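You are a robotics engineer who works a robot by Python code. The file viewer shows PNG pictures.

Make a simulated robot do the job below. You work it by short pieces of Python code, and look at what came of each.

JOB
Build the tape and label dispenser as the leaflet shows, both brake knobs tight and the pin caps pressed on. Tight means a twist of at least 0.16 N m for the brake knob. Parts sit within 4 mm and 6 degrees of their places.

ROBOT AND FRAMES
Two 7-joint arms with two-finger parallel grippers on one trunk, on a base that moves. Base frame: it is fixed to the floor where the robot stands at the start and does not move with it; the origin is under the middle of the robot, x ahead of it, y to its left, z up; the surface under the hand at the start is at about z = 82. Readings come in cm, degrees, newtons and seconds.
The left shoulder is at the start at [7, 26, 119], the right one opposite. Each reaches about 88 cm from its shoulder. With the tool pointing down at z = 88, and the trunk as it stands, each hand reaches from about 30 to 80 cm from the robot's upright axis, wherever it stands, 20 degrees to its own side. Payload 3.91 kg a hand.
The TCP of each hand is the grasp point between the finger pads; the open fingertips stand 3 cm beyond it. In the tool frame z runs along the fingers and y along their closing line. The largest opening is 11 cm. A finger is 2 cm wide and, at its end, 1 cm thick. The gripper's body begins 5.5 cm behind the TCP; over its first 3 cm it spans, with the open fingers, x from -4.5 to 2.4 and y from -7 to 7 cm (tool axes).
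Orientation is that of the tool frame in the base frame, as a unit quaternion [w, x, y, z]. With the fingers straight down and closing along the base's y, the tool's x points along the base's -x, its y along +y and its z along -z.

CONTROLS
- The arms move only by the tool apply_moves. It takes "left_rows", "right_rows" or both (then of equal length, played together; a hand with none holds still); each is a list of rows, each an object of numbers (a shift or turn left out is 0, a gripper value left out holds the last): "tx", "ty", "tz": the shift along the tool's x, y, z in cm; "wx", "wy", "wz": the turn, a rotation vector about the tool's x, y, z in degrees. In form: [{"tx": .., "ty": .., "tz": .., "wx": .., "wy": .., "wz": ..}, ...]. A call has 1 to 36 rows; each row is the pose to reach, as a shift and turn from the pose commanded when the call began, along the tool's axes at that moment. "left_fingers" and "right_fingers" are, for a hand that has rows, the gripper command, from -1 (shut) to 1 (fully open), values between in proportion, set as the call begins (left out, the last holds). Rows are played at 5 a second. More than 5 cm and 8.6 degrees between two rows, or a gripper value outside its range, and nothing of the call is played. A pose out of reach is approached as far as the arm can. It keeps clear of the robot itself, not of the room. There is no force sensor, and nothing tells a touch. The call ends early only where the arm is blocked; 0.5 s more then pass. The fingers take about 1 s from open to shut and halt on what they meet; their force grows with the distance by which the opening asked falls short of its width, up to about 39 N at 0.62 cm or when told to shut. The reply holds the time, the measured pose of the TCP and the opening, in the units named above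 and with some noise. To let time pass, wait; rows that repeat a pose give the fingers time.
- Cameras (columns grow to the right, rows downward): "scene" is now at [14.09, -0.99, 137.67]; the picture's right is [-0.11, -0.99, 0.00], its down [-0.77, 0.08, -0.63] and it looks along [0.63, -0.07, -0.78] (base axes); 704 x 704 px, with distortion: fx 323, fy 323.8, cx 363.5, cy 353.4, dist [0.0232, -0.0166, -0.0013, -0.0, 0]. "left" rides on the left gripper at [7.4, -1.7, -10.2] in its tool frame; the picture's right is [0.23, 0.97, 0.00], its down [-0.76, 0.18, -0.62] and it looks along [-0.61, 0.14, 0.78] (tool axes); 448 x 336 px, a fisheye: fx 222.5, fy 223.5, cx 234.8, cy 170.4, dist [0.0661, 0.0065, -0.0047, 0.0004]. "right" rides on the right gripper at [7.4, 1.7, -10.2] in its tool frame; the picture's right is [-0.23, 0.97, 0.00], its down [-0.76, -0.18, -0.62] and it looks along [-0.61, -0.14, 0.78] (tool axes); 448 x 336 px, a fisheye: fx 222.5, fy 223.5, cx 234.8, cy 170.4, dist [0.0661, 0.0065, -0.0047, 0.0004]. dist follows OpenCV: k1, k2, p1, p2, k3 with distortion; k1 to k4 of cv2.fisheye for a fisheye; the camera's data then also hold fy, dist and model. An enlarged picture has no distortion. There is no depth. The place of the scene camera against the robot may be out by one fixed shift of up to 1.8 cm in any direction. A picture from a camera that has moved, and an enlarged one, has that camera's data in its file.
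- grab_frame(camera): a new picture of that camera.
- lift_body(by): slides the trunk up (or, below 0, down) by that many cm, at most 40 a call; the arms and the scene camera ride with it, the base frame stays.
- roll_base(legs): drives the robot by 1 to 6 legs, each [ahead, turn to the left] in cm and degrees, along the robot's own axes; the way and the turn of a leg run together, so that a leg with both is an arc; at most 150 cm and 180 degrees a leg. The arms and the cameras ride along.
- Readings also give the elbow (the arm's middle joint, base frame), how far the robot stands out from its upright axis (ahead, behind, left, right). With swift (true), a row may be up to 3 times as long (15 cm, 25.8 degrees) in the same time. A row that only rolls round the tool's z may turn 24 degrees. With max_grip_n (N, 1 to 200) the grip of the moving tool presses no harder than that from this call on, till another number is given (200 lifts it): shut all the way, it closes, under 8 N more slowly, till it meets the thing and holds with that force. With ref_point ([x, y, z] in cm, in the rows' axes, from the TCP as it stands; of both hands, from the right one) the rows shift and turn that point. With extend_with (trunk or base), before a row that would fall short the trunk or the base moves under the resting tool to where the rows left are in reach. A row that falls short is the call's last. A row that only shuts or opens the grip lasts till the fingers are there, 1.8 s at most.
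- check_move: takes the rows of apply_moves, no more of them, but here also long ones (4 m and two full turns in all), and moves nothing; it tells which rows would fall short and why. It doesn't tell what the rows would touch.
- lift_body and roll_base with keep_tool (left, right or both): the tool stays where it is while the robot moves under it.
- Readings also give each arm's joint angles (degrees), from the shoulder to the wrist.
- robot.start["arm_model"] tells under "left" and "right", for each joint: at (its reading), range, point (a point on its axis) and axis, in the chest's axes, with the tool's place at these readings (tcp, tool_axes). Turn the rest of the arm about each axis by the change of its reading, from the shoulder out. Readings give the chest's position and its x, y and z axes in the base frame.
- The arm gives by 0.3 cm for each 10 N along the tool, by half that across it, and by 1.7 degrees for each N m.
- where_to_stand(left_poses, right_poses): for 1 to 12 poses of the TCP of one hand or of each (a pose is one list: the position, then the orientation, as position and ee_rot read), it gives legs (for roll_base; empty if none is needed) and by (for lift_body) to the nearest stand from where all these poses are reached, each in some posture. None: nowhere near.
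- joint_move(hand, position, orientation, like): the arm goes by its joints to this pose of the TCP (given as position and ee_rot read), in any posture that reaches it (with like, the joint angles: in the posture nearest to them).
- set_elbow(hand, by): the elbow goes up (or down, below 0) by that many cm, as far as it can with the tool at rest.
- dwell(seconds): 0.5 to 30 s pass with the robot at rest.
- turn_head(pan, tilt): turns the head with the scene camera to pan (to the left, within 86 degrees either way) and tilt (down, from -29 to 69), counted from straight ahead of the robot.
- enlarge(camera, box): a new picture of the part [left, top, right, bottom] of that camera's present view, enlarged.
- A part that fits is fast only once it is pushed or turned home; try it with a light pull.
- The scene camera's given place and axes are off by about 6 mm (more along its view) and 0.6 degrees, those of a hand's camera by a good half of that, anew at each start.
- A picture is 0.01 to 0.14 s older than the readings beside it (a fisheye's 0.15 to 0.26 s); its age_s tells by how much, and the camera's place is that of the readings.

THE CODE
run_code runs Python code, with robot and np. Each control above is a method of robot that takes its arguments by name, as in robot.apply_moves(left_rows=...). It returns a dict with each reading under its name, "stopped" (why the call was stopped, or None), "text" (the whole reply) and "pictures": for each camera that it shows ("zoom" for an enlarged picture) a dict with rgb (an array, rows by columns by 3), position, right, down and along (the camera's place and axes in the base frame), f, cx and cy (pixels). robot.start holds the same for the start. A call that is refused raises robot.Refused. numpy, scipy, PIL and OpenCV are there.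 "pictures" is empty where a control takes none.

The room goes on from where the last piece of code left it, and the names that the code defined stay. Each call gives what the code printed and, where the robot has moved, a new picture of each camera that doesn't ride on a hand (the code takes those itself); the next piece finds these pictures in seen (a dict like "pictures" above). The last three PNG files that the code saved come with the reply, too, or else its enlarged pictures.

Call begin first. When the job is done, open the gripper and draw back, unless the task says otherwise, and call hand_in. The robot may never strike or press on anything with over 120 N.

Request:
begin()

```text
The code runs in /workdir/runs/start0.
clock: 0.0
left_position: [56.09, 29.18, 116.91]
left_ee_rot: [0.0, 0.0, 1.0, 0.0]
left_finger_gap: 10.99
left_joint angles: [133.3, 25.4, -124.6, 82.2, -83.6, 39.6, 137.0]
left_elbow: [34.09, 39.73, 142.05]
right_position: [57.25, -9.74, 113.51]
right_ee_rot: [0.0, 0.0, 1.0, 0.0]
right_finger_gap: 10.98
right_joint angles: [123.3, 5.3, -111.2, 73.4, -83.6, 36.7, 153.9]
right_elbow: [39.23, -26.53, 139.08]
trunk travel left (down, up): [-70.0, 24.0]
robot x, y, heading: [0.55, 0.48, -0.2]
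stands out: [62.5, 28.4, 48.3, 34.3]
chest position: [0.02, 0.0, 119.01]
chest axes: [[1.0, 0.0, -0.0002], [0.0, 1.0, -0.0001], [0.0002, 0.0001, 1.0]]
head pan, tilt: [-6.3, 50.9]
at 0 s; pictures: scene
```

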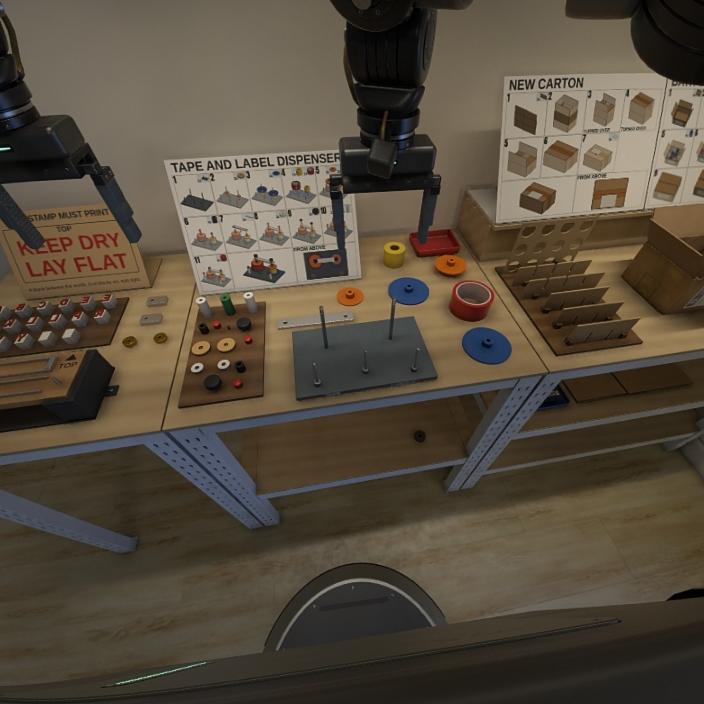

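```python
print(robot.start.keys())
print(robot.start['arm_model'])
from PIL import Image
def zoom(cam, box, name):
    r = robot.enlarge(camera=cam, box=box)
    p = r['pictures']['zoom']
    Image.fromarray(p['rgb']).save(name)
    return p
z1=zoom('scene',[160,130,370,310],'z1.png')
z2=zoom('scene',[170,280,290,420],'z2.png')
z3=zoom('scene',[270,210,530,420],'z3.png')
print({k:v for k,v in z1.items() if k!='rgb'}, z1['rgb'].shape)
```

```text
dict_keys(['stopped', 'text', 'clock', 'left_position', 'left_ee_rot', 'left_finger_gap', 'left_joint angles', 'left_elbow', 'right_position', 'right_ee_rot', 'right_finger_gap', 'right_joint angles', 'right_elbow', 'trunk travel left (down, up)', 'robot x, y, heading', 'stands out', 'chest position', 'chest axes', 'head pan, tilt', 'pictures', 'arm_model'])
{'left': {'at': [133.3, 25.39, -124.58, 82.21, -83.65, 39.58, 137.01], 'range': [[-66.0, 170.0], [-23.0, 147.0], [-147.0, 147.0], [2.0, 144.0], [-84.0, 84.0], [-115.0, 115.0], [-172.0, 172.0]], 'point': [[6.98, 18.77, 0.01], [6.98, 26.0, 0.01], [14.44, 30.87, 7.05], [33.85, 39.92, 22.93], [52.53, 25.8, 22.93], [56.14, 29.17, 16.95], [56.14, 29.17, 11.45]], 'axis': [[0.0, -1.0, -0.0001], [-0.686, -0.0001, 0.7276], [-0.6573, -0.4287, -0.6198], [0.3877, 0.5129, -0.7659], [-0.5637, -0.5255, -0.6372], [-0.682, 0.7314, 0.0001], [0.0, -0.0001, 1.0]], 'slides': [False, False, False, False, False, False, False], 'tcp': [56.14, 29.17, -2.05], 'tool_axes': [[-1.0, -0.0001, 0.0], [-0.0001, 1.0, 0.0001], [0.0, 0.0001, -1.0]]}, 'right': {'at': [123.32, 5.26, -111.22, 73.42, -83.65, 36.68, 153.91], 'range': [[-66.0, 170.0], [-23.0, 147.0], [-147.0, 147.0], [2.0, 144.0], [-84.0, 84.0], [-115.0, 115.0], [-172.0, 172.0]], 'point': [[6.98, -18.79, 0.01], [6.98, -26.03, 0.01], [16.42, -27.07,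 6.22], [39.3, -26.62, 19.92], [53.05, -7.67, 19.72], [57.21, -9.71, 13.5], [57.21, -9.71, 8.0]], 'axis': [[0.0, -1.0, -0.0001], [0.5495, 0.0001, -0.8355], [0.832, -0.0917, 0.5472], [-0.4845, 0.3604, 0.7971], [0.7203, -0.3528, 0.5973], [0.4398, 0.8981, 0.0001], [0.0001, 0.0001, -1.0]], 'slides': [False, False, False, False, False, False, False], 'tcp': [57.21, -9.71, -5.5], 'tool_axes': [[-1.0, 0.0, -0.0001], [0.0, 1.0, 0.0001], [0.0001, 0.0001, -1.0]]}}
{'position': array([ 14.09,  -0.99, 137.67]), 'right': array([-1.094e-01, -9.940e-01,  1.000e-04]), 'down': array([-0.7714,  0.0848, -0.6306]), 'along': array([ 0.6269, -0.0691, -0.7761]), 'f': 1090.2, 'cx': 681.9, 'cy': 796.5, 'age_s': 0.035} (704, 704, 3)
at 0 s; pictures: z1.png, z2.png, z3.png
```

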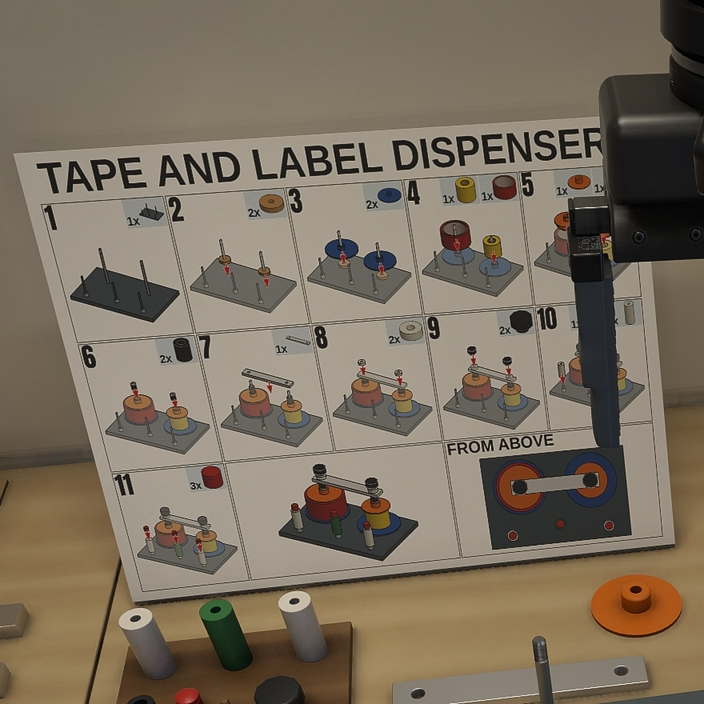

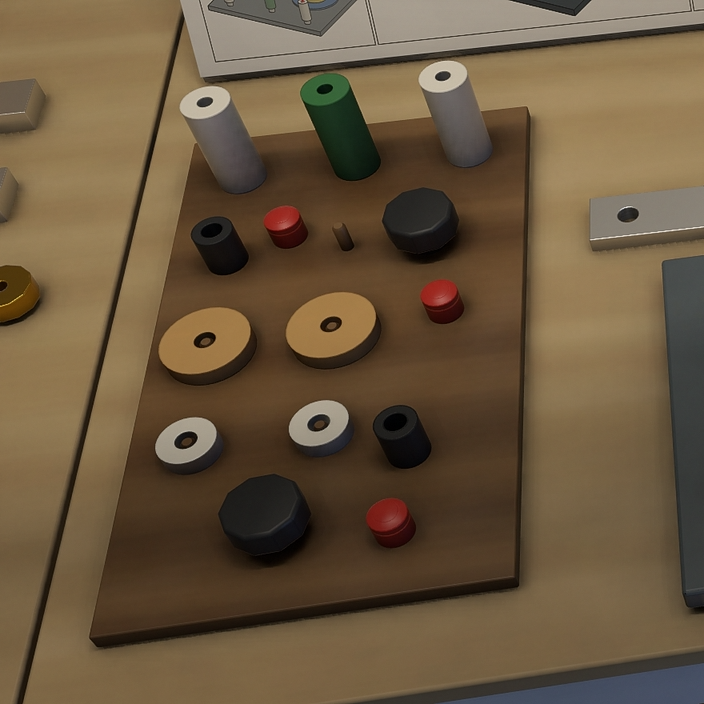

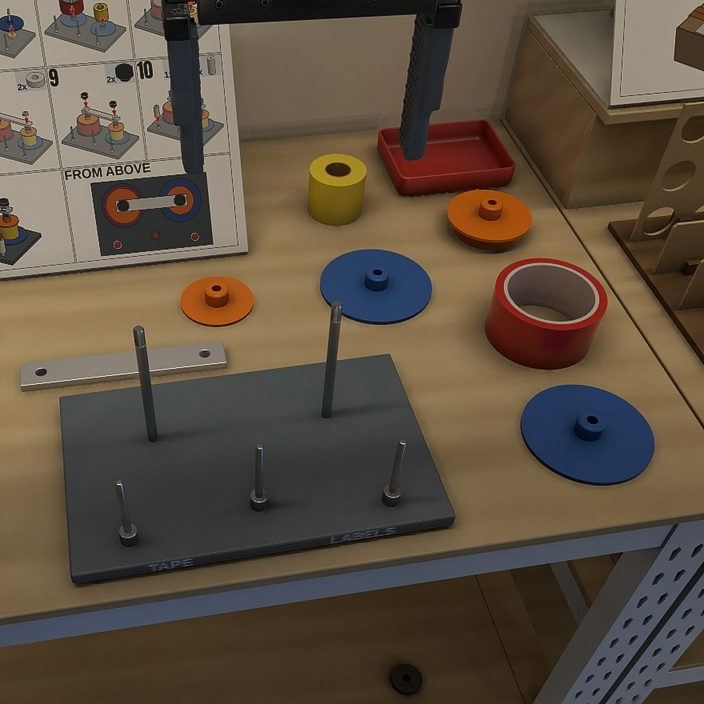

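```python
from scipy.spatial.transform import Rotation as Rot
import cv2, time
S = dict(robot.start)
def upd(r):
    for k,v in r.items():
        if k not in ('pictures',): S[k]=v
    return r
def q2R(q): return Rot.from_quat([q[1],q[2],q[3],q[0]]).as_matrix()
def R2q(R):
    q=Rot.from_matrix(R).as_quat(); return [q[3],q[0],q[1],q[2]]
CMD={h:(np.array(S[h+'_position'],float), q2R(S[h+'_ee_rot'])) for h in ('left','right')}
R0=np.array([[-1,0,0],[0,1,0],[0,0,-1.]])
def Rz(a): return Rot.from_euler('z',a,degrees=True).as_matrix()
def Ry(a): return Rot.from_euler('y',a,degrees=True).as_matrix()
def Rx(a): return Rot.from_euler('x',a,degrees=True).as_matrix()
def pose(h): return np.array(S[h+'_position'],float), q2R(S[h+'_ee_rot'])
def row(p0,Ra,p,R):
    t=Ra.T@(p-p0); w=Rot.from_matrix(Ra.T@R).as_rotvec(degrees=True)
    return dict(tx=float(t[0]),ty=float(t[1]),tz=float(t[2]),wx=float(w[0]),wy=float(w[1]),wz=float(w[2]))
def path(h,p,R=None,step=3.0,astep=7.0):
    p0,Ra=CMD[h]
    if R is None: R=Ra
    p=np.array(p,float)
    rv=Rot.from_matrix(Ra.T@R).as_rotvec()
    n=int(max(1,np.ceil(np.linalg.norm(p-p0)/step),np.ceil(np.degrees(np.linalg.norm(rv))/astep)))
    return [(p0+(p-p0)*i/n, Ra@Rot.from_rotvec(rv*i/n).as_matrix()) for i in range(1,n+1)]
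def play(h,poses,fingers=None,verbose=True,**kw):
    r=None
    while poses:
        ch,poses=poses[:36],poses[36:]
        p0,Ra=CMD[h]
        args={h+'_rows':[row(p0,Ra,p,R) for p,R in ch]}
        if fingers is not None: args[h+'_fingers']=float(fingers)
        r=upd(robot.apply_moves(**args,**kw))
        CMD[h]=ch[-1]
        if r['stopped']:
            print('STOPPED',r['stopped']); print(r['text']); CMD[h]=pose(h); break
    if verbose:
        p,R=pose(h)
        print(h,'at',p,'err',np.round(p-CMD[h][0],2),'rot err',np.round(Rot.from_matrix(R@CMD[h][1].T).as_rotvec(degrees=True),1),'gap',S[h+'_finger_gap'],'t',S['clock'])
    return r
def move(h,p,R=None,step=3.0,astep=7.0,fingers=None,**kw):
    return play(h,path(h,p,R,step,astep),fingers,**kw)
r=move('right',[52,-32,113.5])
print(r['text']); print(r['pictures'].keys())
z1=zoom('scene',[165,150,270,255],'z1.png')
z2=zoom('scene',[260,145,365,250],'z2.png')
z3=zoom('scene',[185,205,365,300],'z3.png')
```

```text
right at [ 51.94 -32.05 113.28] err [-0.06 -0.05 -0.22] rot err [0.1 0.  0. ] gap 10.98 t 2.1
clock: 2.1
left_position: [56.1, 29.15, 116.91]
left_ee_rot: [0.0, 0.0, 1.0, 0.0]
left_finger_gap: 10.99
left_joint angles: [133.3, 25.4, -124.6, 82.1, -83.7, 39.6, 136.9]
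left_elbow: [34.09, 39.73, 142.05]
right_position: [51.94, -32.05, 113.28]
right_ee_rot: [0.0, 0.0, 1.0, 0.001]
right_finger_gap: 10.98
right_joint angles: [136.0, 34.1, -127.2, 98.4, -76.9, 35.1, 145.9]
right_elbow: [30.51, -45.13, 141.21]
right joints allow a turn about the tool's z of: [20.0, -320.0]
trunk travel left (down, up): [-70.0, 24.0]
robot x, y, heading: [0.55, 0.48, -0.2]
stands out: [61.6, 28.4, 48.3, 53.5]
chest position: [0.01, -0.03, 118.99]
chest axes: [[1.0, 0.0, -0.0001], [0.0, 1.0, 0.0002], [0.0001, -0.0002, 1.0]]
head pan, tilt: [-6.3, 50.9]
dict_keys([])
at 2 s; pictures: scene, z1.png, z2.png, z3.png
```

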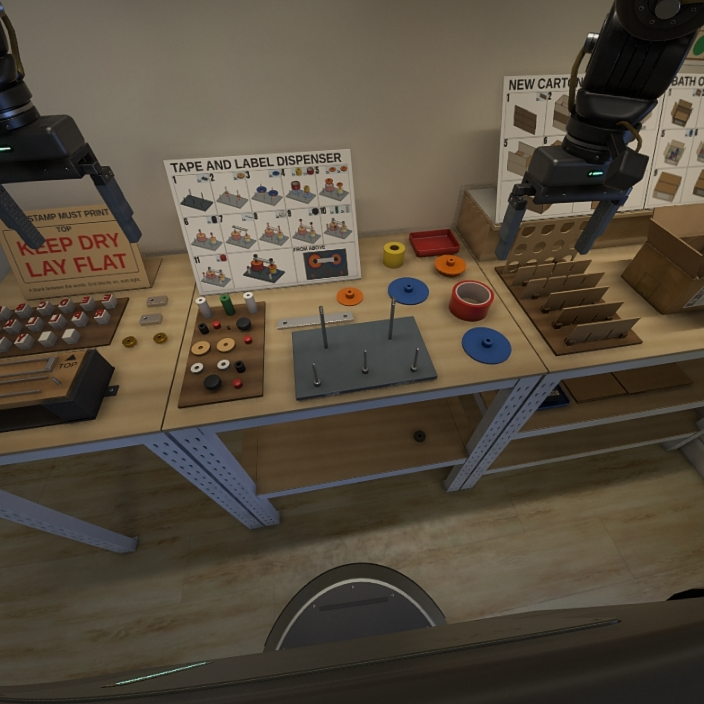

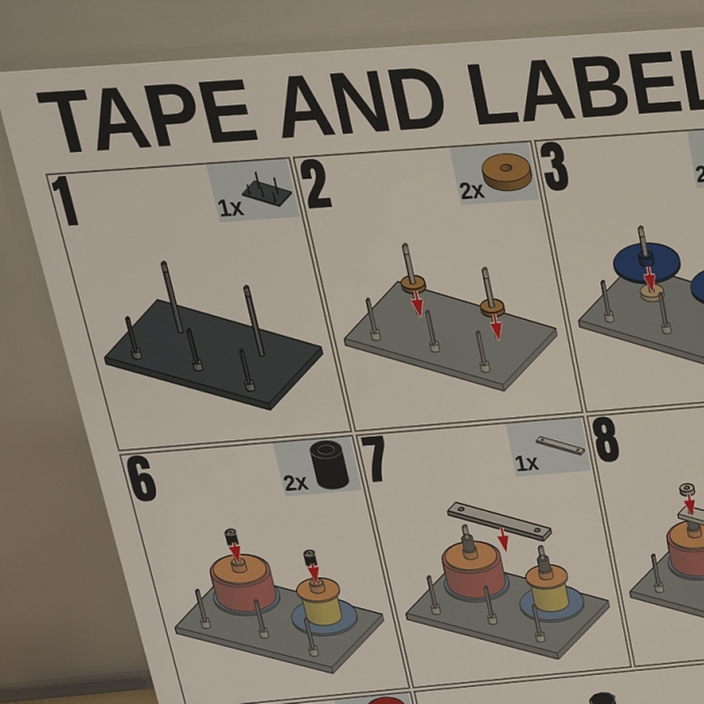

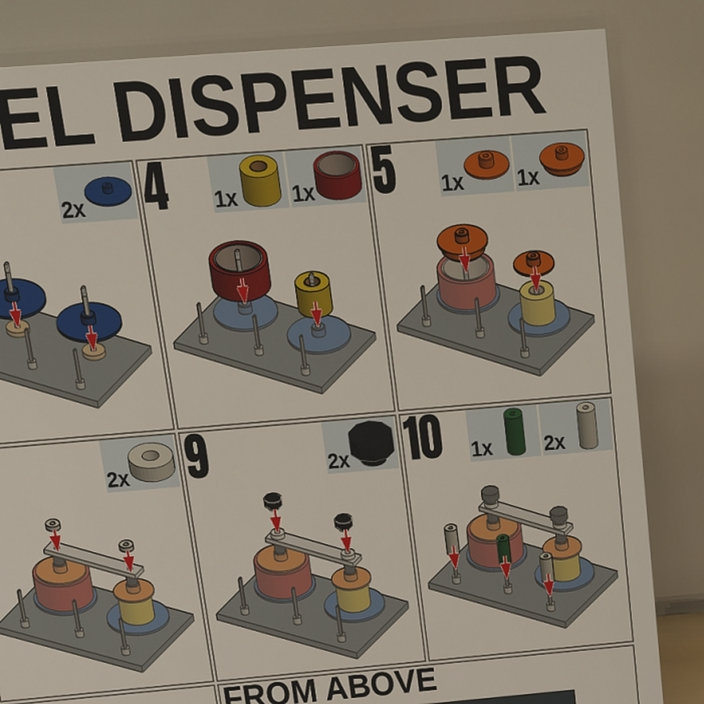

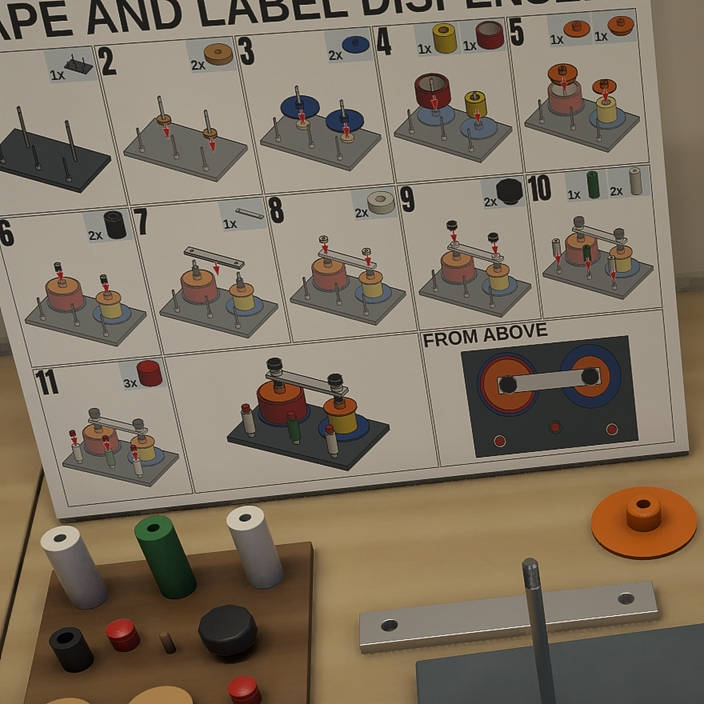

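```python
def mosaic(ims,name,cols=2):
    h=max(i.shape[0] for i in ims); w=max(i.shape[1] for i in ims)
    rows=(len(ims)+cols-1)//cols
    M=np.zeros((rows*h,cols*w,3),np.uint8)
    for k,i in enumerate(ims):
        M[(k//cols)*h:(k//cols)*h+i.shape[0],(k%cols)*w:(k%cols)*w+i.shape[1]]=i
    Image.fromarray(M).save(name)
def Z(cam,box): return robot.enlarge(camera=cam,box=box)['pictures']['zoom']
a=[Z('scene',b)['rgb'] for b in ([240,160,295,215],[300,158,358,216],[190,245,245,300],[235,240,295,300])]
mosaic(a,'z1.png')
a=[Z('scene',b)['rgb'] for b in ([295,235,360,300],[390,405,450,465],[420,230,480,290],[320,265,380,325])]
mosaic(a,'z2.png')
```

```text
at 2 s; pictures: z1.png, z2.png
```

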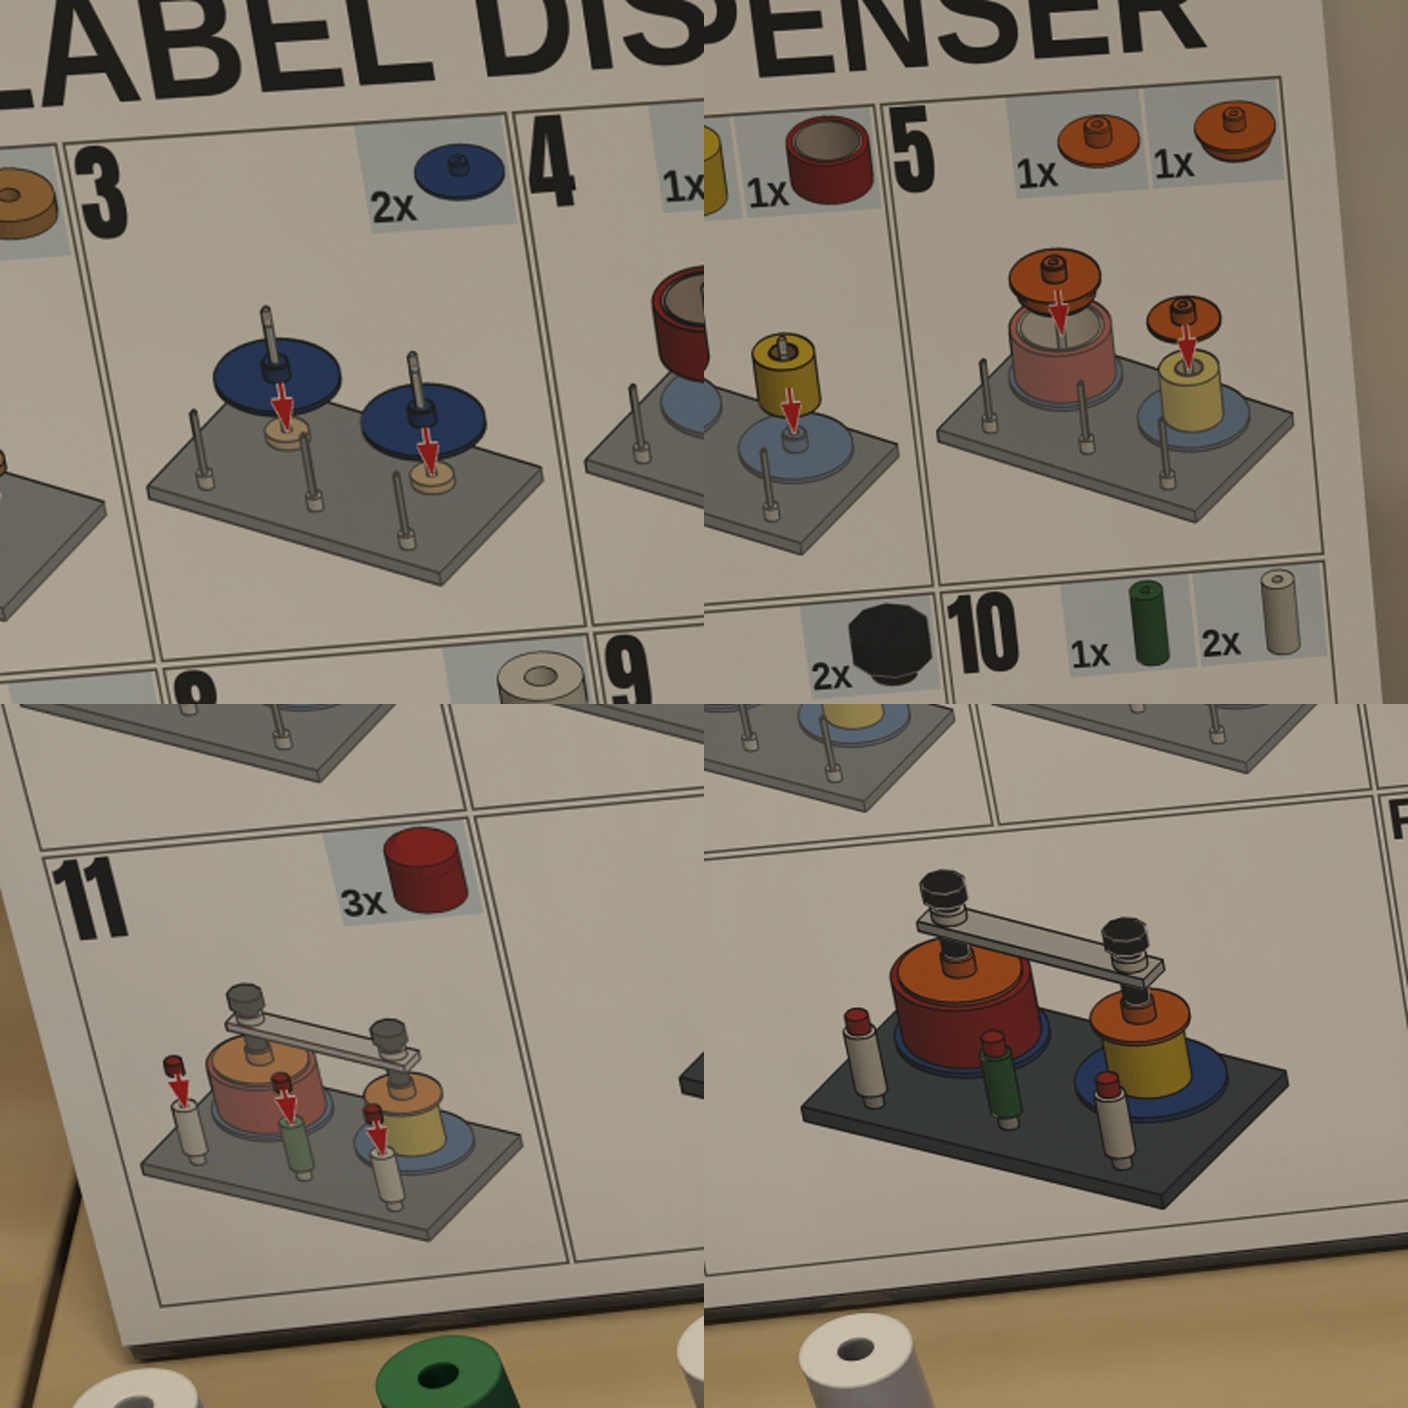

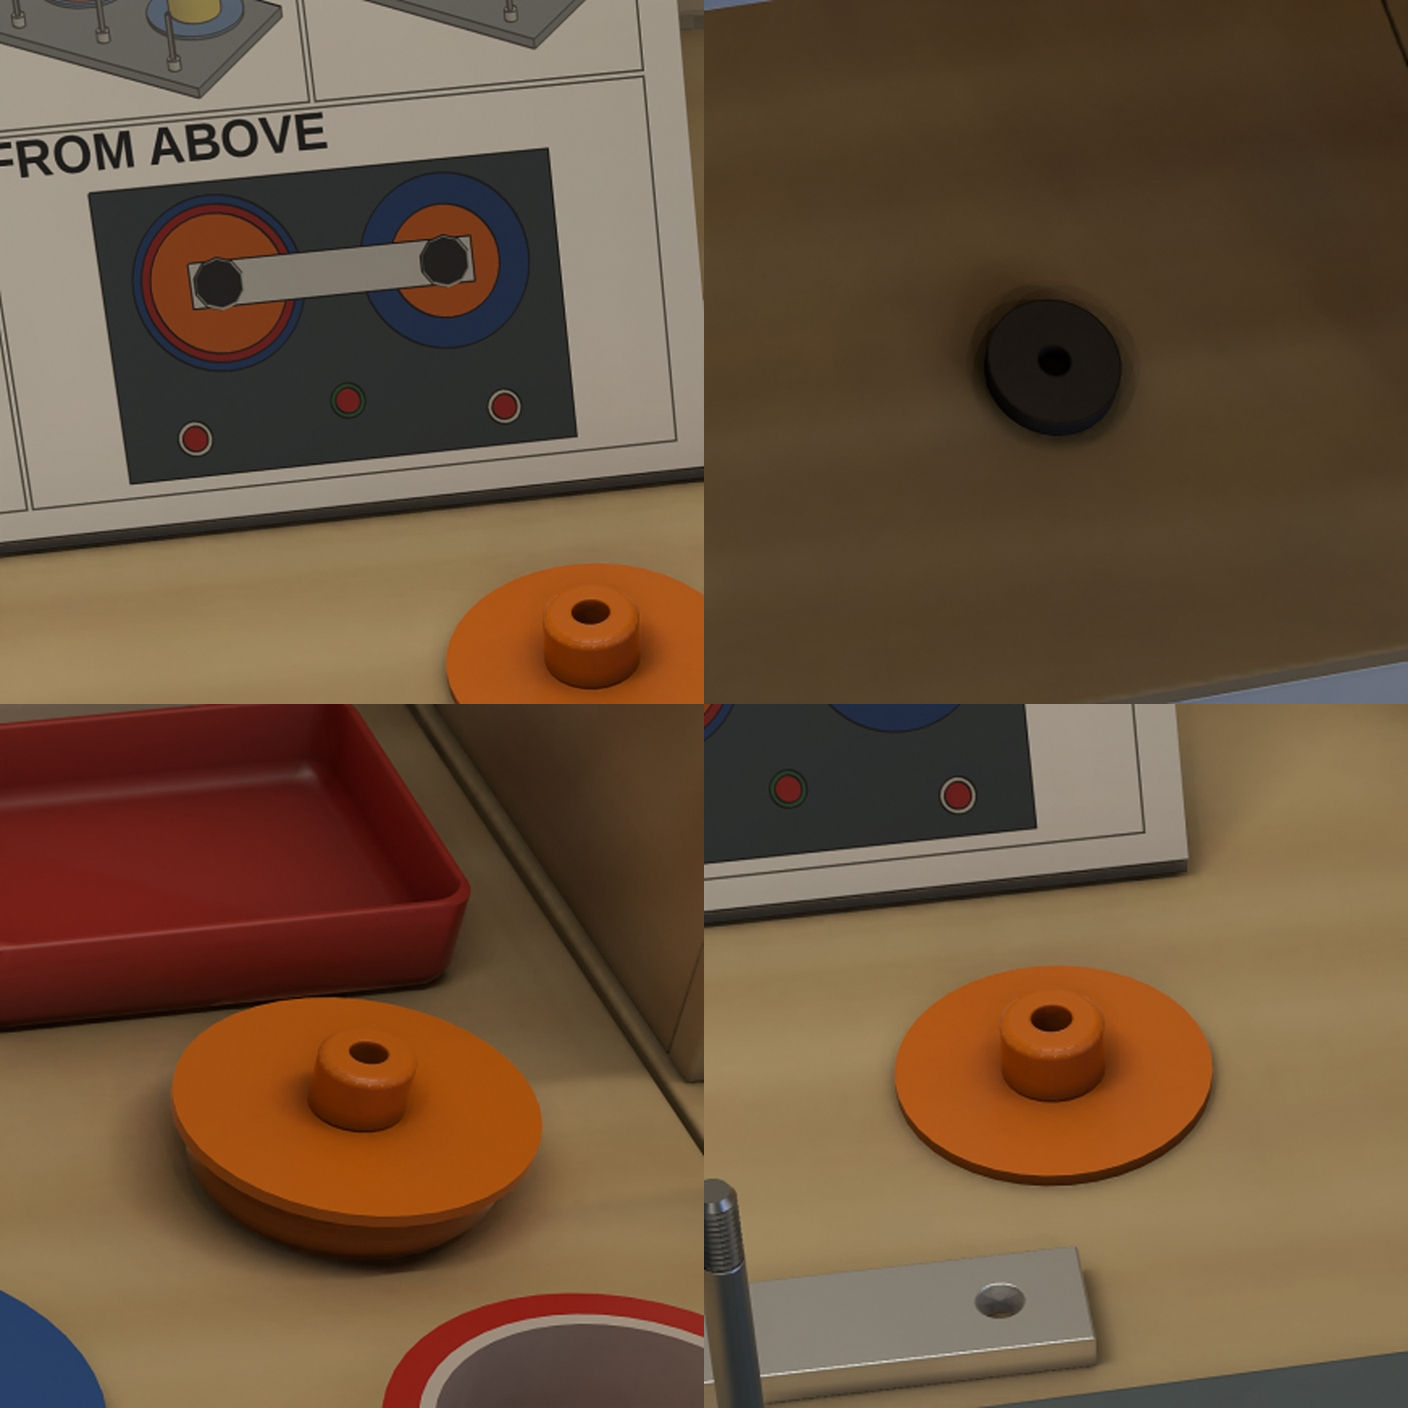

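```python
def G(cam): return robot.grab_frame(camera=cam)['pictures'][cam]
def axes(p): return np.array([p['right'],p['down'],p['along']],float).T
def unproj_cam(p,uv):
    uv=np.array(uv,float).reshape(-1,1,2)
    K=np.array([[p['f'],0,p['cx']],[0,p.get('fy',p['f']),p['cy']],[0,0,1.]])
    if 'dist' in p and p['dist'] is not None and len(p['dist'])==4:
        n=cv2.fisheye.undistortPoints(uv,K,np.array(p['dist'],float))
    elif 'dist' in p and p['dist'] is not None:
        n=cv2.undistortPoints(uv,K,np.array(p['dist'],float))
    else: n=cv2.undistortPoints(uv,K,None)
    n=n.reshape(-1,2); d=np.c_[n,np.ones(len(n))]
    return d/np.linalg.norm(d,axis=1)[:,None]
def onz(p,uv,z):
    d=unproj_cam(p,uv)@axes(p).T; o=np.array(p['position'],float)
    return o+d*((z-o[2])/d[:,2])[:,None]
sc=G('scene'); print({k:v for k,v in sc.items() if k!='rgb'})
pts=dict(plateFL=((297,398),83.2),plateFR=((437,377),83.2),plateBL=((292,333),83.2),plateBR=((413,317),83.2),spL=((325,347),83.2),spR=((391,339),83.2),
 pinL=((317,385),83.2),pinM=((365,372),83.2),pinR=((414,370),83.2),blue1=((408,291),82.3),blue2=((486,345),82.3),tape=((471,309),82),yellow=((394,261),82),orS=((350,296),82.3),orL=((450,264),84),
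 barL=((285,323),82.6),barR=((345,317),82.6),boardFL=((179,406),83),boardFR=((263,395),83),boardBL=((199,308),83),boardBR=((265,302),83),leafL=((202,294),82),leafR=((361,280),82),edgeL=((163,431),82),edgeR=((546,374),82))
for k,(uv,z) in pts.items(): print(k,np.round(onz(sc,uv,z)[0],1))
L=G('left'); Rr=G('right'); print({k:v for k,v in L.items() if k!='rgb'})
mosaic([L['rgb'],Rr['rgb']],'z1.png')
```

```text
{'position': array([ 14.07,  -1.03, 137.66]), 'right': array([-1.094e-01, -9.940e-01, -2.000e-04]), 'down': array([-0.7713,  0.085 , -0.6307]), 'along': array([ 0.627 , -0.0689, -0.776 ]), 'f': 323.0, 'cx': 363.5, 'cy': 353.4, 'fy': 323.8, 'dist': array([ 0.0232, -0.0166, -0.0013, -0.    ,  0.    ]), 'model': 'radial', 'age_s': 0.043}
plateFL [48.4  8.3 83.2]
plateFR [ 50.2 -20.2  83.2]
plateBL [65.8  9.7 83.2]
plateBR [ 67.9 -18.8  83.2]
spL [60.8  2.4 83.2]
spR [ 61.5 -12.5  83.2]
pinL [51.   4.3 83.2]
pinM [53.1 -5.6 83.2]
pinR [ 52.5 -15.8  83.2]
blue1 [ 78.4 -19.8  82.3]
blue2 [ 58.2 -33.6  82.3]
tape [ 70.2 -34.1  82. ]
yellow [ 92.1 -18.4  82. ]
orS [78.1 -4.6 82.3]
orL [ 86.2 -32.9  84. ]
barL [69.8 11.6 82.6]
barR [70.3 -2.7 82.6]
boardFL [49.2 30.7 83. ]
boardFR [49.9 15.  83. ]
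boardBL [76.8 32.5 83. ]
boardBR [77.3 16.7 83. ]
leafL [83.3 33.5 82. ]
leafR [84.6 -8.1 82. ]
edgeL [44.7 32.9 82. ]
edgeR [ 49.3 -43.4  82. ]
{'position': array([ 48.84,  27.41, 127.23]), 'right': array([-0.2273,  0.9738,  0.0011]), 'down': array([0.763 , 0.1773, 0.6216]), 'along': array([ 0.6052,  0.1422, -0.7833]), 'f': 222.5, 'cx': 234.8, 'cy': 170.4, 'fy': 223.5, 'dist': array([ 0.0661,  0.0065, -0.0047,  0.0004]), 'model': 'fisheye', 'age_s': 0.244}
at 2 s; pictures: z1.png
```

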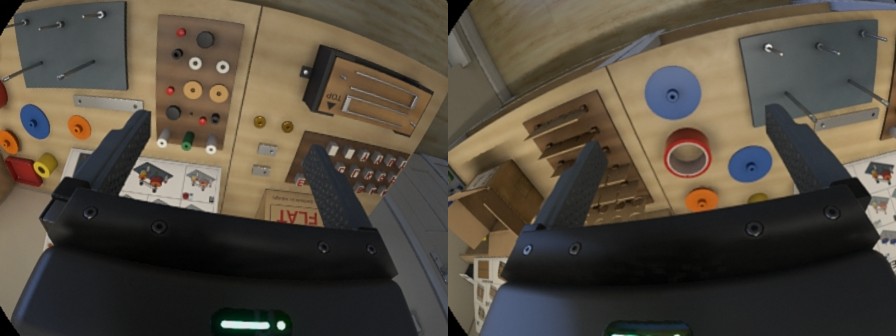

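```python
q=[0,0,1,0]
rp=[[92,-18.4,87]+q,[92,-18.4,100]+q,[86,-33,87]+q,[58,-33.6,85.5]+q,[61,2.4,99]+q,[61,2.4,88]+q,[61.5,-12.5,99]+q,[78,-4.6,86]+q,[52.5,-15.8,92]+q]
lp=[[75,30,88]+q,[53,24,86]+q,[61,2.4,99]+q,[61.5,-12.5,99]+q,[61.5,-12.5,88]+q,[52.5,-15.8,92]+q,[51,4.3,92]+q]
print(robot.where_to_stand(right_poses=rp)['text'])
print(robot.where_to_stand(left_poses=lp)['text'])
print(robot.where_to_stand(left_poses=lp,right_poses=rp)['text'])
```

```text
legs: [[0.0, -45.0], [21.21, 0.0], [0.0, 105.0]]
by: 20.0
legs: [[0.0, -26.6], [16.77, 0.0], [0.0, 26.6]]
by: -20.0
legs: None
by: None
at 2 s; pictures: scene
```

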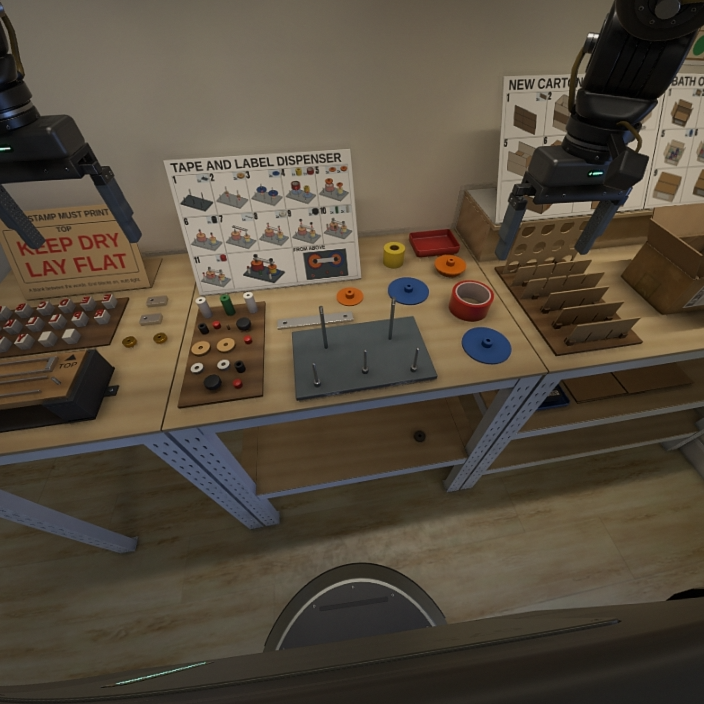

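```python
from scipy.optimize import least_squares
AM=robot.start['arm_model']
def fk(h,q,full=False):
    m=AM[h]; Rm=np.eye(3); t=np.zeros(3); pts=[]
    for i in range(7):
        a=np.array(m['axis'][i]); a=a/np.linalg.norm(a); p=np.array(m['point'][i])
        pts.append(Rm@p+t)
        Ri=Rot.from_rotvec(a*np.radians(q[i]-m['at'][i])).as_matrix()
        t=Rm@(p-Ri@p)+t; Rm=Rm@Ri
    P=Rm@np.array(m['tcp'])+t; Rt=Rm@np.array(m['tool_axes']).T
    return (P,Rt,pts) if full else (P,Rt)
print(fk('right',S['right_joint angles']), S['right_position'])
def ik(h,p,R,chest,q0=None,margin=3):
    m=AM[h]; rg=np.array(m['range']); lo=rg[:,0]+margin; hi=rg[:,1]-margin
    q0=np.clip(np.array(m['at'] if q0 is None else q0,float),lo+.1,hi-.1)
    def f(q):
        P,Rt=fk(h,q)
        return np.r_[P+chest-p, Rot.from_matrix(Rt@R.T).as_rotvec(degrees=True)*0.5,(q-q0)*0.002]
    s=least_squares(f,q0,bounds=(lo,hi),max_nfev=60)
    return s.x,np.linalg.norm(s.fun[:6])
import time
t0=time.time()
for chest in ([0,0,119],[10,0,119],[14,0,119],[14,0,110],[14,0,125]):
    chest=np.array(chest,float)
    print(chest,'R',[round(ik('right',np.array(p[:3]),R0,chest)[1],1) for p in rp],'L',[round(ik('left',np.array(p[:3]),R0,chest)[1],1) for p in lp])
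print(time.time()-t0)
```

```text
(array([ 52.01547252, -32.05107981,  -5.59654851]), array([[-9.99999014e-01, -1.28713764e-03,  5.69992841e-04],
       [-1.28667708e-03,  9.99998837e-01,  8.25158608e-04],
       [-5.71054273e-04,  8.24424395e-04, -9.99999507e-01]])) [51.94, -32.05, 113.28]
[  0.   0. 119.] R [np.float64(16.3), np.float64(15.9), np.float64(11.6), np.float64(0.0), np.float64(0.0), np.float64(0.0), np.float64(0.0), np.float64(7.8), np.float64(0.0)] L [np.float64(3.1), np.float64(0.0), np.float64(0.0), np.float64(4.8), np.float64(5.0), np.float64(3.5), np.float64(1.7)]
[ 10.   0. 119.] R [np.float64(8.6), np.float64(8.5), np.float64(4.1), np.float64(0.0), np.float64(2.0), np.float64(0.8), np.float64(1.0), np.float64(0.7), np.float64(5.2)] L [np.float64(0.0), np.float64(1.0), np.float64(2.2), np.float64(1.0), np.float64(1.1), np.float64(5.8), np.float64(8.3)]
[ 14.   0. 119.] R [np.float64(5.6), np.float64(5.6), np.float64(1.2), np.float64(0.0), np.float64(4.8), np.float64(3.5), np.float64(3.6), np.float64(0.0), np.float64(7.6)] L [np.float64(0.0), np.float64(3.0), np.float64(5.0), np.float64(3.0), np.float64(1.5), np.float64(8.2), np.float64(10.8)]
[ 14.   0. 110.] R [np.float64(5.4), np.float64(6.7), np.float64(1.2), np.float64(0.0), np.float64(4.1), np.float64(4.7), np.float64(3.0), np.float64(0.0), np.float64(8.5)] L [np.float64(0.0), np.float64(4.6), np.float64(4.4), np.float64(2.7), np.float64(2.9), np.float64(9.1), np.float64(11.7)]
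[ 14.   0. 125.] R [np.float64(6.3), np.float64(5.4), np.float64(1.8), np.float64(0.0), np.float64(4.4), np.float64(1.9), np.float64(3.1), np.float64(0.0), np.float64(6.2)] L [np.float64(0.0), np.float64(1.2), np.float64(4.5), np.float64(2.4), np.float64(0.4), np.float64(6.6), np.float64(9.3)]
5.16658353805542
at 2 s; pictures: none, as the robot has not moved
```

```python
def rodr(a,th):
    K=np.array([[0,-a[2],a[1]],[a[2],0,-a[0]],[-a[1],a[0],0]]); return np.eye(3)+np.sin(th)*K+(1-np.cos(th))*K@K
AX={h:np.array(AM[h]['axis'])/np.linalg.norm(AM[h]['axis'],axis=1)[:,None] for h in AM}
PT={h:np.array(AM[h]['point']) for h in AM}; AT={h:np.array(AM[h]['at']) for h in AM}; RG={h:np.array(AM[h]['range']) for h in AM}
def fkJ(h,q):
    Rm=np.eye(3); t=np.zeros(3); ps=np.zeros((7,3)); as_=np.zeros((7,3))
    for i in range(7):
        a=AX[h][i]; p=PT[h][i]; ps[i]=Rm@p+t; as_[i]=Rm@a
        Ri=rodr(a,np.radians(q[i]-AT[h][i])); t=Rm@(p-Ri@p)+t; Rm=Rm@Ri
    P=Rm@np.array(AM[h]['tcp'])+t; Rt=Rm@np.array(AM[h]['tool_axes']).T
    J=np.r_[np.cross(as_,P-ps).T, as_.T*20]
    return P,Rt,J,ps
def ik2(h,p,R,chest,q0,margin=3,it=60):
    lo=RG[h][:,0]+margin; hi=RG[h][:,1]-margin; q=np.clip(np.array(q0,float),lo,hi)
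    for k in range(it):
        P,Rt,J,ps=fkJ(h,q)
        e=np.r_[p-chest-P, cv2.Rodrigues(R@Rt.T)[0].ravel()*20]
        n=np.linalg.norm(e)
        if n<0.02: break
        if n>10: e=e*10/n
        free=np.ones(7,bool)
        for _ in range(3):
            Jf=J*free; dq=np.degrees(Jf.T@np.linalg.solve(Jf@Jf.T+4*np.eye(6),e))
            bad=((q<=lo)&(dq<0))|((q>=hi)&(dq>0))
            if not bad.any(): break
            free&=~bad
        q=np.clip(q+dq,lo,hi)
    return q,n,ps[3]+chest
rng=np.random.default_rng(0)
def multi(h,p,R,chest,n=12):
    out=[]
    for k in range(n):
        q0=rng.uniform(RG[h][:,0],RG[h][:,1]) if k else AT[h]
        out.append(ik2(h,np.array(p,float),R,np.array(chest,float),q0,it=40))
    return sorted(out,key=lambda o:round(o[1],1))
t0=time.time()
for p in rp[:1]+rp[2:]:
    o=multi('right',p[:3],R0,[14,0,119],20)
    print(p[:3]); 
    for x in o[:3]: print('   ',np.round(x[0]),round(x[1],1),np.round(x[2]))
print(time.time()-t0)
```

```text
[92, -18.4, 87]
    [  84.  -11. -144.    5.  -57.   63.  134.] 7.3 [ 59. -26. 122.]
    [  88.   -4.  144.   14.   53.   58. -126.] 10.5 [ 57. -17. 124.]
    [ 71.  -6.  -2.  20.   0. -86.   6.] 11.0 [ 59. -22. 118.]
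[86, -33, 87]
    [ 68.  10.   6.  24. -44. -93.  33.] 0.0 [ 57. -33. 108.]
    [  62.    4.   -2.   37.   24. -100.  -27.] 0.0 [ 56. -29. 104.]
    [  90.    7. -144.   22.  -59.   47.  121.] 1.0 [ 59. -29. 116.]
[58, -33.6, 85.5]
    [  98.   49. -118.  117.  -68.   -5.  156.] 0.0 [ 48. -53. 121.]
    [  97.   49. -117.  117.  -68.   -5.  156.] 0.0 [ 48. -53. 121.]
    [ 85.  51. -97. 116. -81.  -8. 155.] 0.0 [ 47. -54. 116.]
[61, 2.4, 99]
    [ 105.   -6. -101.   81.  -81.   23.  169.] 3.8 [ 57. -19. 128.]
    [ 105.   -6. -101.   81.  -81.   23.  169.] 3.8 [ 57. -19. 128.]
    [ 105.   -6. -101.   81.  -81.   23.  169.] 3.8 [ 57. -19. 128.]
[61, 2.4, 88]
    [ 112.  -14. -134.   95.  -39.   17. -162.] 0.0 [ 55. -15. 131.]
    [ 104.   -8. -121.   93.  -56.   12. -169.] 0.0 [ 57. -18. 127.]
    [ 117.  -19. -144.   96.  -25.   20. -156.] 0.0 [ 53. -12. 133.]
[61.5, -12.5, 99]
    [ 132.    4. -143.  114.  -32.   22. -169.] 0.0 [ 51. -27. 142.]
    [ 132.    4. -143.  114.  -32.   22. -169.] 0.0 [ 51. -27. 142.]
    [ 105.   19. -100.  104.  -81.   17.  169.] 2.8 [ 57. -36. 128.]
[78, -4.6, 86]
    [  93.  -10. -127.   44.  -64.   28.  150.] 0.0 [ 58. -17. 119.]
    [  48.  -15.  -16.   61.    6. -111.   16.] 0.0 [ 50. -15.  97.]
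    [  59.  -18.  -33.   38.   73. -110.  -39.] 0.0 [ 53. -13. 103.]
[52.5, -15.8, 92]
    [  96.   24. -100.  132.  -81.   -0. -162.] 0.0 [ 57. -39. 122.]
    [ 124.    7. -144.  132.  -33.   -0. -162.] 0.0 [ 54. -29. 138.]
    [ 115.   16. -127.  132.  -53.   -0. -162.] 0.0 [ 55. -34. 133.]
2.4726572036743164
at 2 s; pictures: none, as the robot has not moved
```

```python
def RT(yaw=0,tilt=0):
    # yaw 0: camera on the far side; tilt>0: fingers lean forward (toward camera side)
    return Rz(yaw)@Ry(-tilt)@Rz(180)@R0
print(np.round(RT(0,30),2))
def chk(h,p,R,chest):
    q0=AT[h].copy(); q0[6]-=180
    o=ik2(h,np.array(p,float),R,np.array(chest,float),q0,it=80)
    return o
for chest in ([12,0,119],[12,0,112],[15,0,119]):
    print(chest)
    for p,t in (([92,-18.4,87],30),([92,-18.4,97],30),([86,-33,87],0),([86,-33,87],15),([58,-33.6,85.5],0),([61,2.4,99],0),([61,2.4,88],0),([61.5,-12.5,99],0),([78,-4.6,86],0),([78,-20,86],0),([52.5,-15.8,92],0),([70,4.5,86],0)):
        o=chk('right',p,RT(0,t),chest); print('  R',p,t,np.round(o[0]),round(o[1],1),np.round(o[2]))
    for p in lp:
        o=chk('left',p[:3],RT(0,0),chest); print('  L',p[:3],np.round(o[0]),round(o[1],1),np.round(o[2]))
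```

```text
[[ 0.87 -0.    0.5 ]
 [-0.   -1.    0.  ]
 [ 0.5  -0.   -0.87]]
[12, 0, 119]
  R [92, -18.4, 87] 30 [  89.    2. -129.   35.  -42.    9.  -42.] 0.0 [ 57. -25. 117.]
  R [92, -18.4, 97] 30 [ 100.    5. -127.   43.  -49.   11.  -41.] 0.0 [ 57. -27. 124.]
  R [86, -33, 87] 0 [  93.   10. -144.   34.  -49.   44.  -49.] 3.2 [ 57. -26. 113.]
  R [86, -33, 87] 15 [  94.   18. -129.   44.  -50.   21.  -53.] 0.0 [ 56. -35. 119.]
  R [58, -33.6, 85.5] 0 [  98.   47. -118.  113.  -67.   -3.  -26.] 0.0 [ 47. -52. 121.]
  R [61, 2.4, 99] 0 [ 108.   -4. -104.   89.  -75.   19.    3.] 0.0 [ 55. -20. 130.]
  R [61, 2.4, 88] 0 [  97.   -6. -111.   86.  -69.    9.    2.] 0.0 [ 56. -19. 122.]
  R [61.5, -12.5, 99] 0 [ 109.   18. -106.  106.  -75.   15.   -2.] 0.0 [ 54. -35. 130.]
  R [78, -4.6, 86] 0 [  91.  -16. -135.   31.  -63.   38.  -35.] 0.0 [ 55. -14. 117.]
  R [78, -20, 86] 0 [  95.    8. -127.   54.  -62.   24.  -40.] 0.0 [ 57. -29. 121.]
  R [52.5, -15.8, 92] 0 [ 101.   23. -107.  128.  -74.    1.   13.] 0.0 [ 54. -38. 125.]
  R [70, 4.5, 86] 0 [  94.  -16. -121.   52.  -66.   22.  -18.] 0.0 [ 55. -13. 120.]
  L [75, 30, 88] [ 101.   23. -129.   70.  -60.   21.  -41.] 0.0 [ 54.  39. 124.]
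  L [53, 24, 86] [ 101.   34. -122.  126.  -63.   -8.   -2.] 0.0 [ 52.  45. 123.]
  L [61, 2.4, 99] [ 112.    2. -110.   97.  -69.   19.    5.] 0.0 [ 55.  25. 132.]
  L [61.5, -12.5, 99] [ 105.  -20. -101.   64.  -81.   19.   -5.] 0.3 [ 52.  10. 127.]
  L [61.5, -12.5, 88] [ 89. -20. -99.  59. -81.   3. -10.] 0.5 [ 53.  10. 118.]
  L [52.5, -15.8, 92] [ 93. -20. -95.  81. -81.   4.  11.] 1.5 [ 53.  10. 121.]
  L [51, 4.3, 92] [ 105.    3. -110.  120.  -66.    4.   25.] 0.0 [ 56.  25. 128.]
[12, 0, 112]
  R [92, -18.4, 87] 30 [  97.    4. -127.   42.  -47.   10.  -41.] 0.0 [ 57. -26. 115.]
  R [92, -18.4, 97] 30 [ 106.    4. -127.   42.  -53.   17.  -42.] 0.0 [ 56. -26. 121.]
  R [86, -33, 87] 0 [  93.    4. -144.   13.  -69.   54.  -69.] 2.7 [ 56. -31. 116.]
  R [86, -33, 87] 15 [ 101.   19. -129.   48.  -56.   23.  -53.] 0.0 [ 55. -36. 117.]
  R [58, -33.6, 85.5] 0 [ 107.   48. -116.  117.  -74.    4.  -23.] 0.0 [ 45. -52. 119.]
  R [61, 2.4, 99] 0 [ 116.   -4. -101.   87.  -78.   26.    1.] 0.0 [ 53. -20. 128.]
  R [61, 2.4, 88] 0 [ 104.   -5. -107.   89.  -73.   15.    3.] 0.0 [ 56. -20. 120.]
  R [61.5, -12.5, 99] 0 [ 116.   18. -102.  105.  -80.   23.   -4.] 0.0 [ 52. -35. 128.]
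  R [78, -4.6, 86] 0 [  99.  -14. -131.   37.  -68.   40.  -35.] 0.0 [ 55. -15. 116.]
  R [78, -20, 86] 0 [ 102.    9. -125.   58.  -67.   28.  -40.] 0.0 [ 56. -30. 118.]
  R [52.5, -15.8, 92] 0 [ 109.   25. -101.  130.  -77.   12.   15.] 0.0 [ 53. -39. 123.]
  R [70, 4.5, 86] 0 [ 102.  -15. -118.   56.  -70.   26.  -17.] 0.0 [ 54. -14. 118.]
  L [75, 30, 88] [ 109.   24. -129.   73.  -65.   25.  -41.] 0.0 [ 53.  39. 122.]
  L [53, 24, 86] [ 110.   35. -118.  131.  -67.    2.    2.] 0.0 [ 50.  45. 122.]
  L [61, 2.4, 99] [ 119.    3. -107.   96.  -72.   28.    3.] 0.0 [ 52.  25. 130.]
  L [61.5, -12.5, 99] [ 115.  -20. -102.   64.  -80.   30.   -6.] 0.5 [ 51.  10. 126.]
  L [61.5, -12.5, 88] [  99.  -20. -100.   63.  -81.   14.   -6.] 0.3 [ 53.  10. 117.]
  L [52.5, -15.8, 92] [104. -20. -94.  83. -80.  14.  14.] 1.3 [ 52.  10. 120.]
  L [51, 4.3, 92] [ 114.    5. -105.  122.  -67.   14.   26.] 0.0 [ 54.  27. 127.]
[15, 0, 119]
  R [92, -18.4, 87] 30 [  93.    9. -125.   52.  -43.   -1.  -38.] 0.0 [ 60. -29. 119.]
  R [92, -18.4, 97] 30 [ 103.   10. -123.   58.  -50.    3.  -36.] 0.0 [ 59. -30. 126.]
  R [86, -33, 87] 0 [  90.    7. -144.   23.  -60.   48.  -60.] 0.4 [ 60. -29. 116.]
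  R [86, -33, 87] 15 [  96.   24. -126.   58.  -51.   12.  -49.] 0.0 [ 58. -39. 121.]
  R [58, -33.6, 85.5] 0 [  97.   50. -118.  120.  -68.   -6.  -22.] 0.0 [ 49. -53. 121.]
  R [61, 2.4, 99] 0 [ 108.   -3. -102.   96.  -75.   17.   10.] 0.0 [ 58. -21. 130.]
  R [61, 2.4, 88] 0 [  97.   -5. -109.   93.  -70.    6.    8.] 0.0 [ 59. -20. 122.]
  R [61.5, -12.5, 99] 0 [ 109.   19. -104.  113.  -76.   13.    4.] 0.0 [ 57. -35. 130.]
  R [78, -4.6, 86] 0 [  94.   -8. -124.   50.  -64.   25.  -28.] 0.0 [ 59. -18. 120.]
  R [78, -20, 86] 0 [  96.   13. -123.   67.  -63.   18.  -34.] 0.0 [ 59. -32. 122.]
  R [52.5, -15.8, 92] 0 [ 101.   23. -106.  134.  -75.   -1.   20.] 0.0 [ 58. -38. 125.]
  R [70, 4.5, 86] 0 [  95.  -13. -117.   63.  -66.   16.  -11.] 0.0 [ 58. -15. 121.]
  L [75, 30, 88] [ 103.   27. -128.   80.  -60.   16.  -36.] 0.0 [ 56.  41. 125.]
  L [53, 24, 86] [ 100.   34. -122.  132.  -64.  -11.    4.] 0.0 [ 55.  45. 123.]
  L [61, 2.4, 99] [ 112.    3. -108.  104.  -68.   18.   11.] 0.0 [ 57.  25. 133.]
  L [61.5, -12.5, 99] [ 112.  -20. -108.   76.  -70.   26.    7.] 0.0 [ 54.  10. 131.]
  L [61.5, -12.5, 88] [  90.  -20. -100.   67.  -80.    4.   -3.] 0.0 [ 56.  10. 118.]
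  L [52.5, -15.8, 92] [ 93. -20. -94.  87. -81.   3.  17.] 1.7 [ 56.  10. 121.]
  L [51, 4.3, 92] [ 106.    2. -110.  125.  -66.    2.   31.] 0.0 [ 59.  24. 128.]
at 2 s; pictures: none, as the robot has not moved
```

```python
r=upd(robot.roll_base(legs=[[0,-18.4],[15.8,0],[0,18.4]]))
print(r['text'])
for h in CMD: CMD[h]=pose(h)
```

```text
clock: 6.1
left_position: [71.26, 24.31, 116.89]
left_ee_rot: [0.0, -0.001, 1.0, 0.0]
left_finger_gap: 10.99
left_joint angles: [133.3, 25.5, -124.5, 82.2, -83.8, 39.5, 137.0]
left_elbow: [48.97, 35.06, 141.79]
right_position: [67.21, -36.96, 113.37]
right_ee_rot: [0.0, 0.0, 1.0, 0.0]
right_finger_gap: 10.98
right_joint angles: [135.9, 34.0, -127.1, 98.3, -77.0, 35.1, 146.0]
right_elbow: [46.24, -50.04, 141.29]
trunk travel left (down, up): [-70.0, 24.0]
robot x, y, heading: [15.1, -5.07, -0.1]
stands out: [61.6, 28.4, 48.4, 53.3]
chest position: [15.05, -4.84, 118.98]
chest axes: [[1.0, 0.0008, -0.0003], [-0.0008, 1.0, -0.0008], [0.0003, 0.0008, 1.0]]
head pan, tilt: [-6.3, 50.9]
at 6 s; pictures: scene
```

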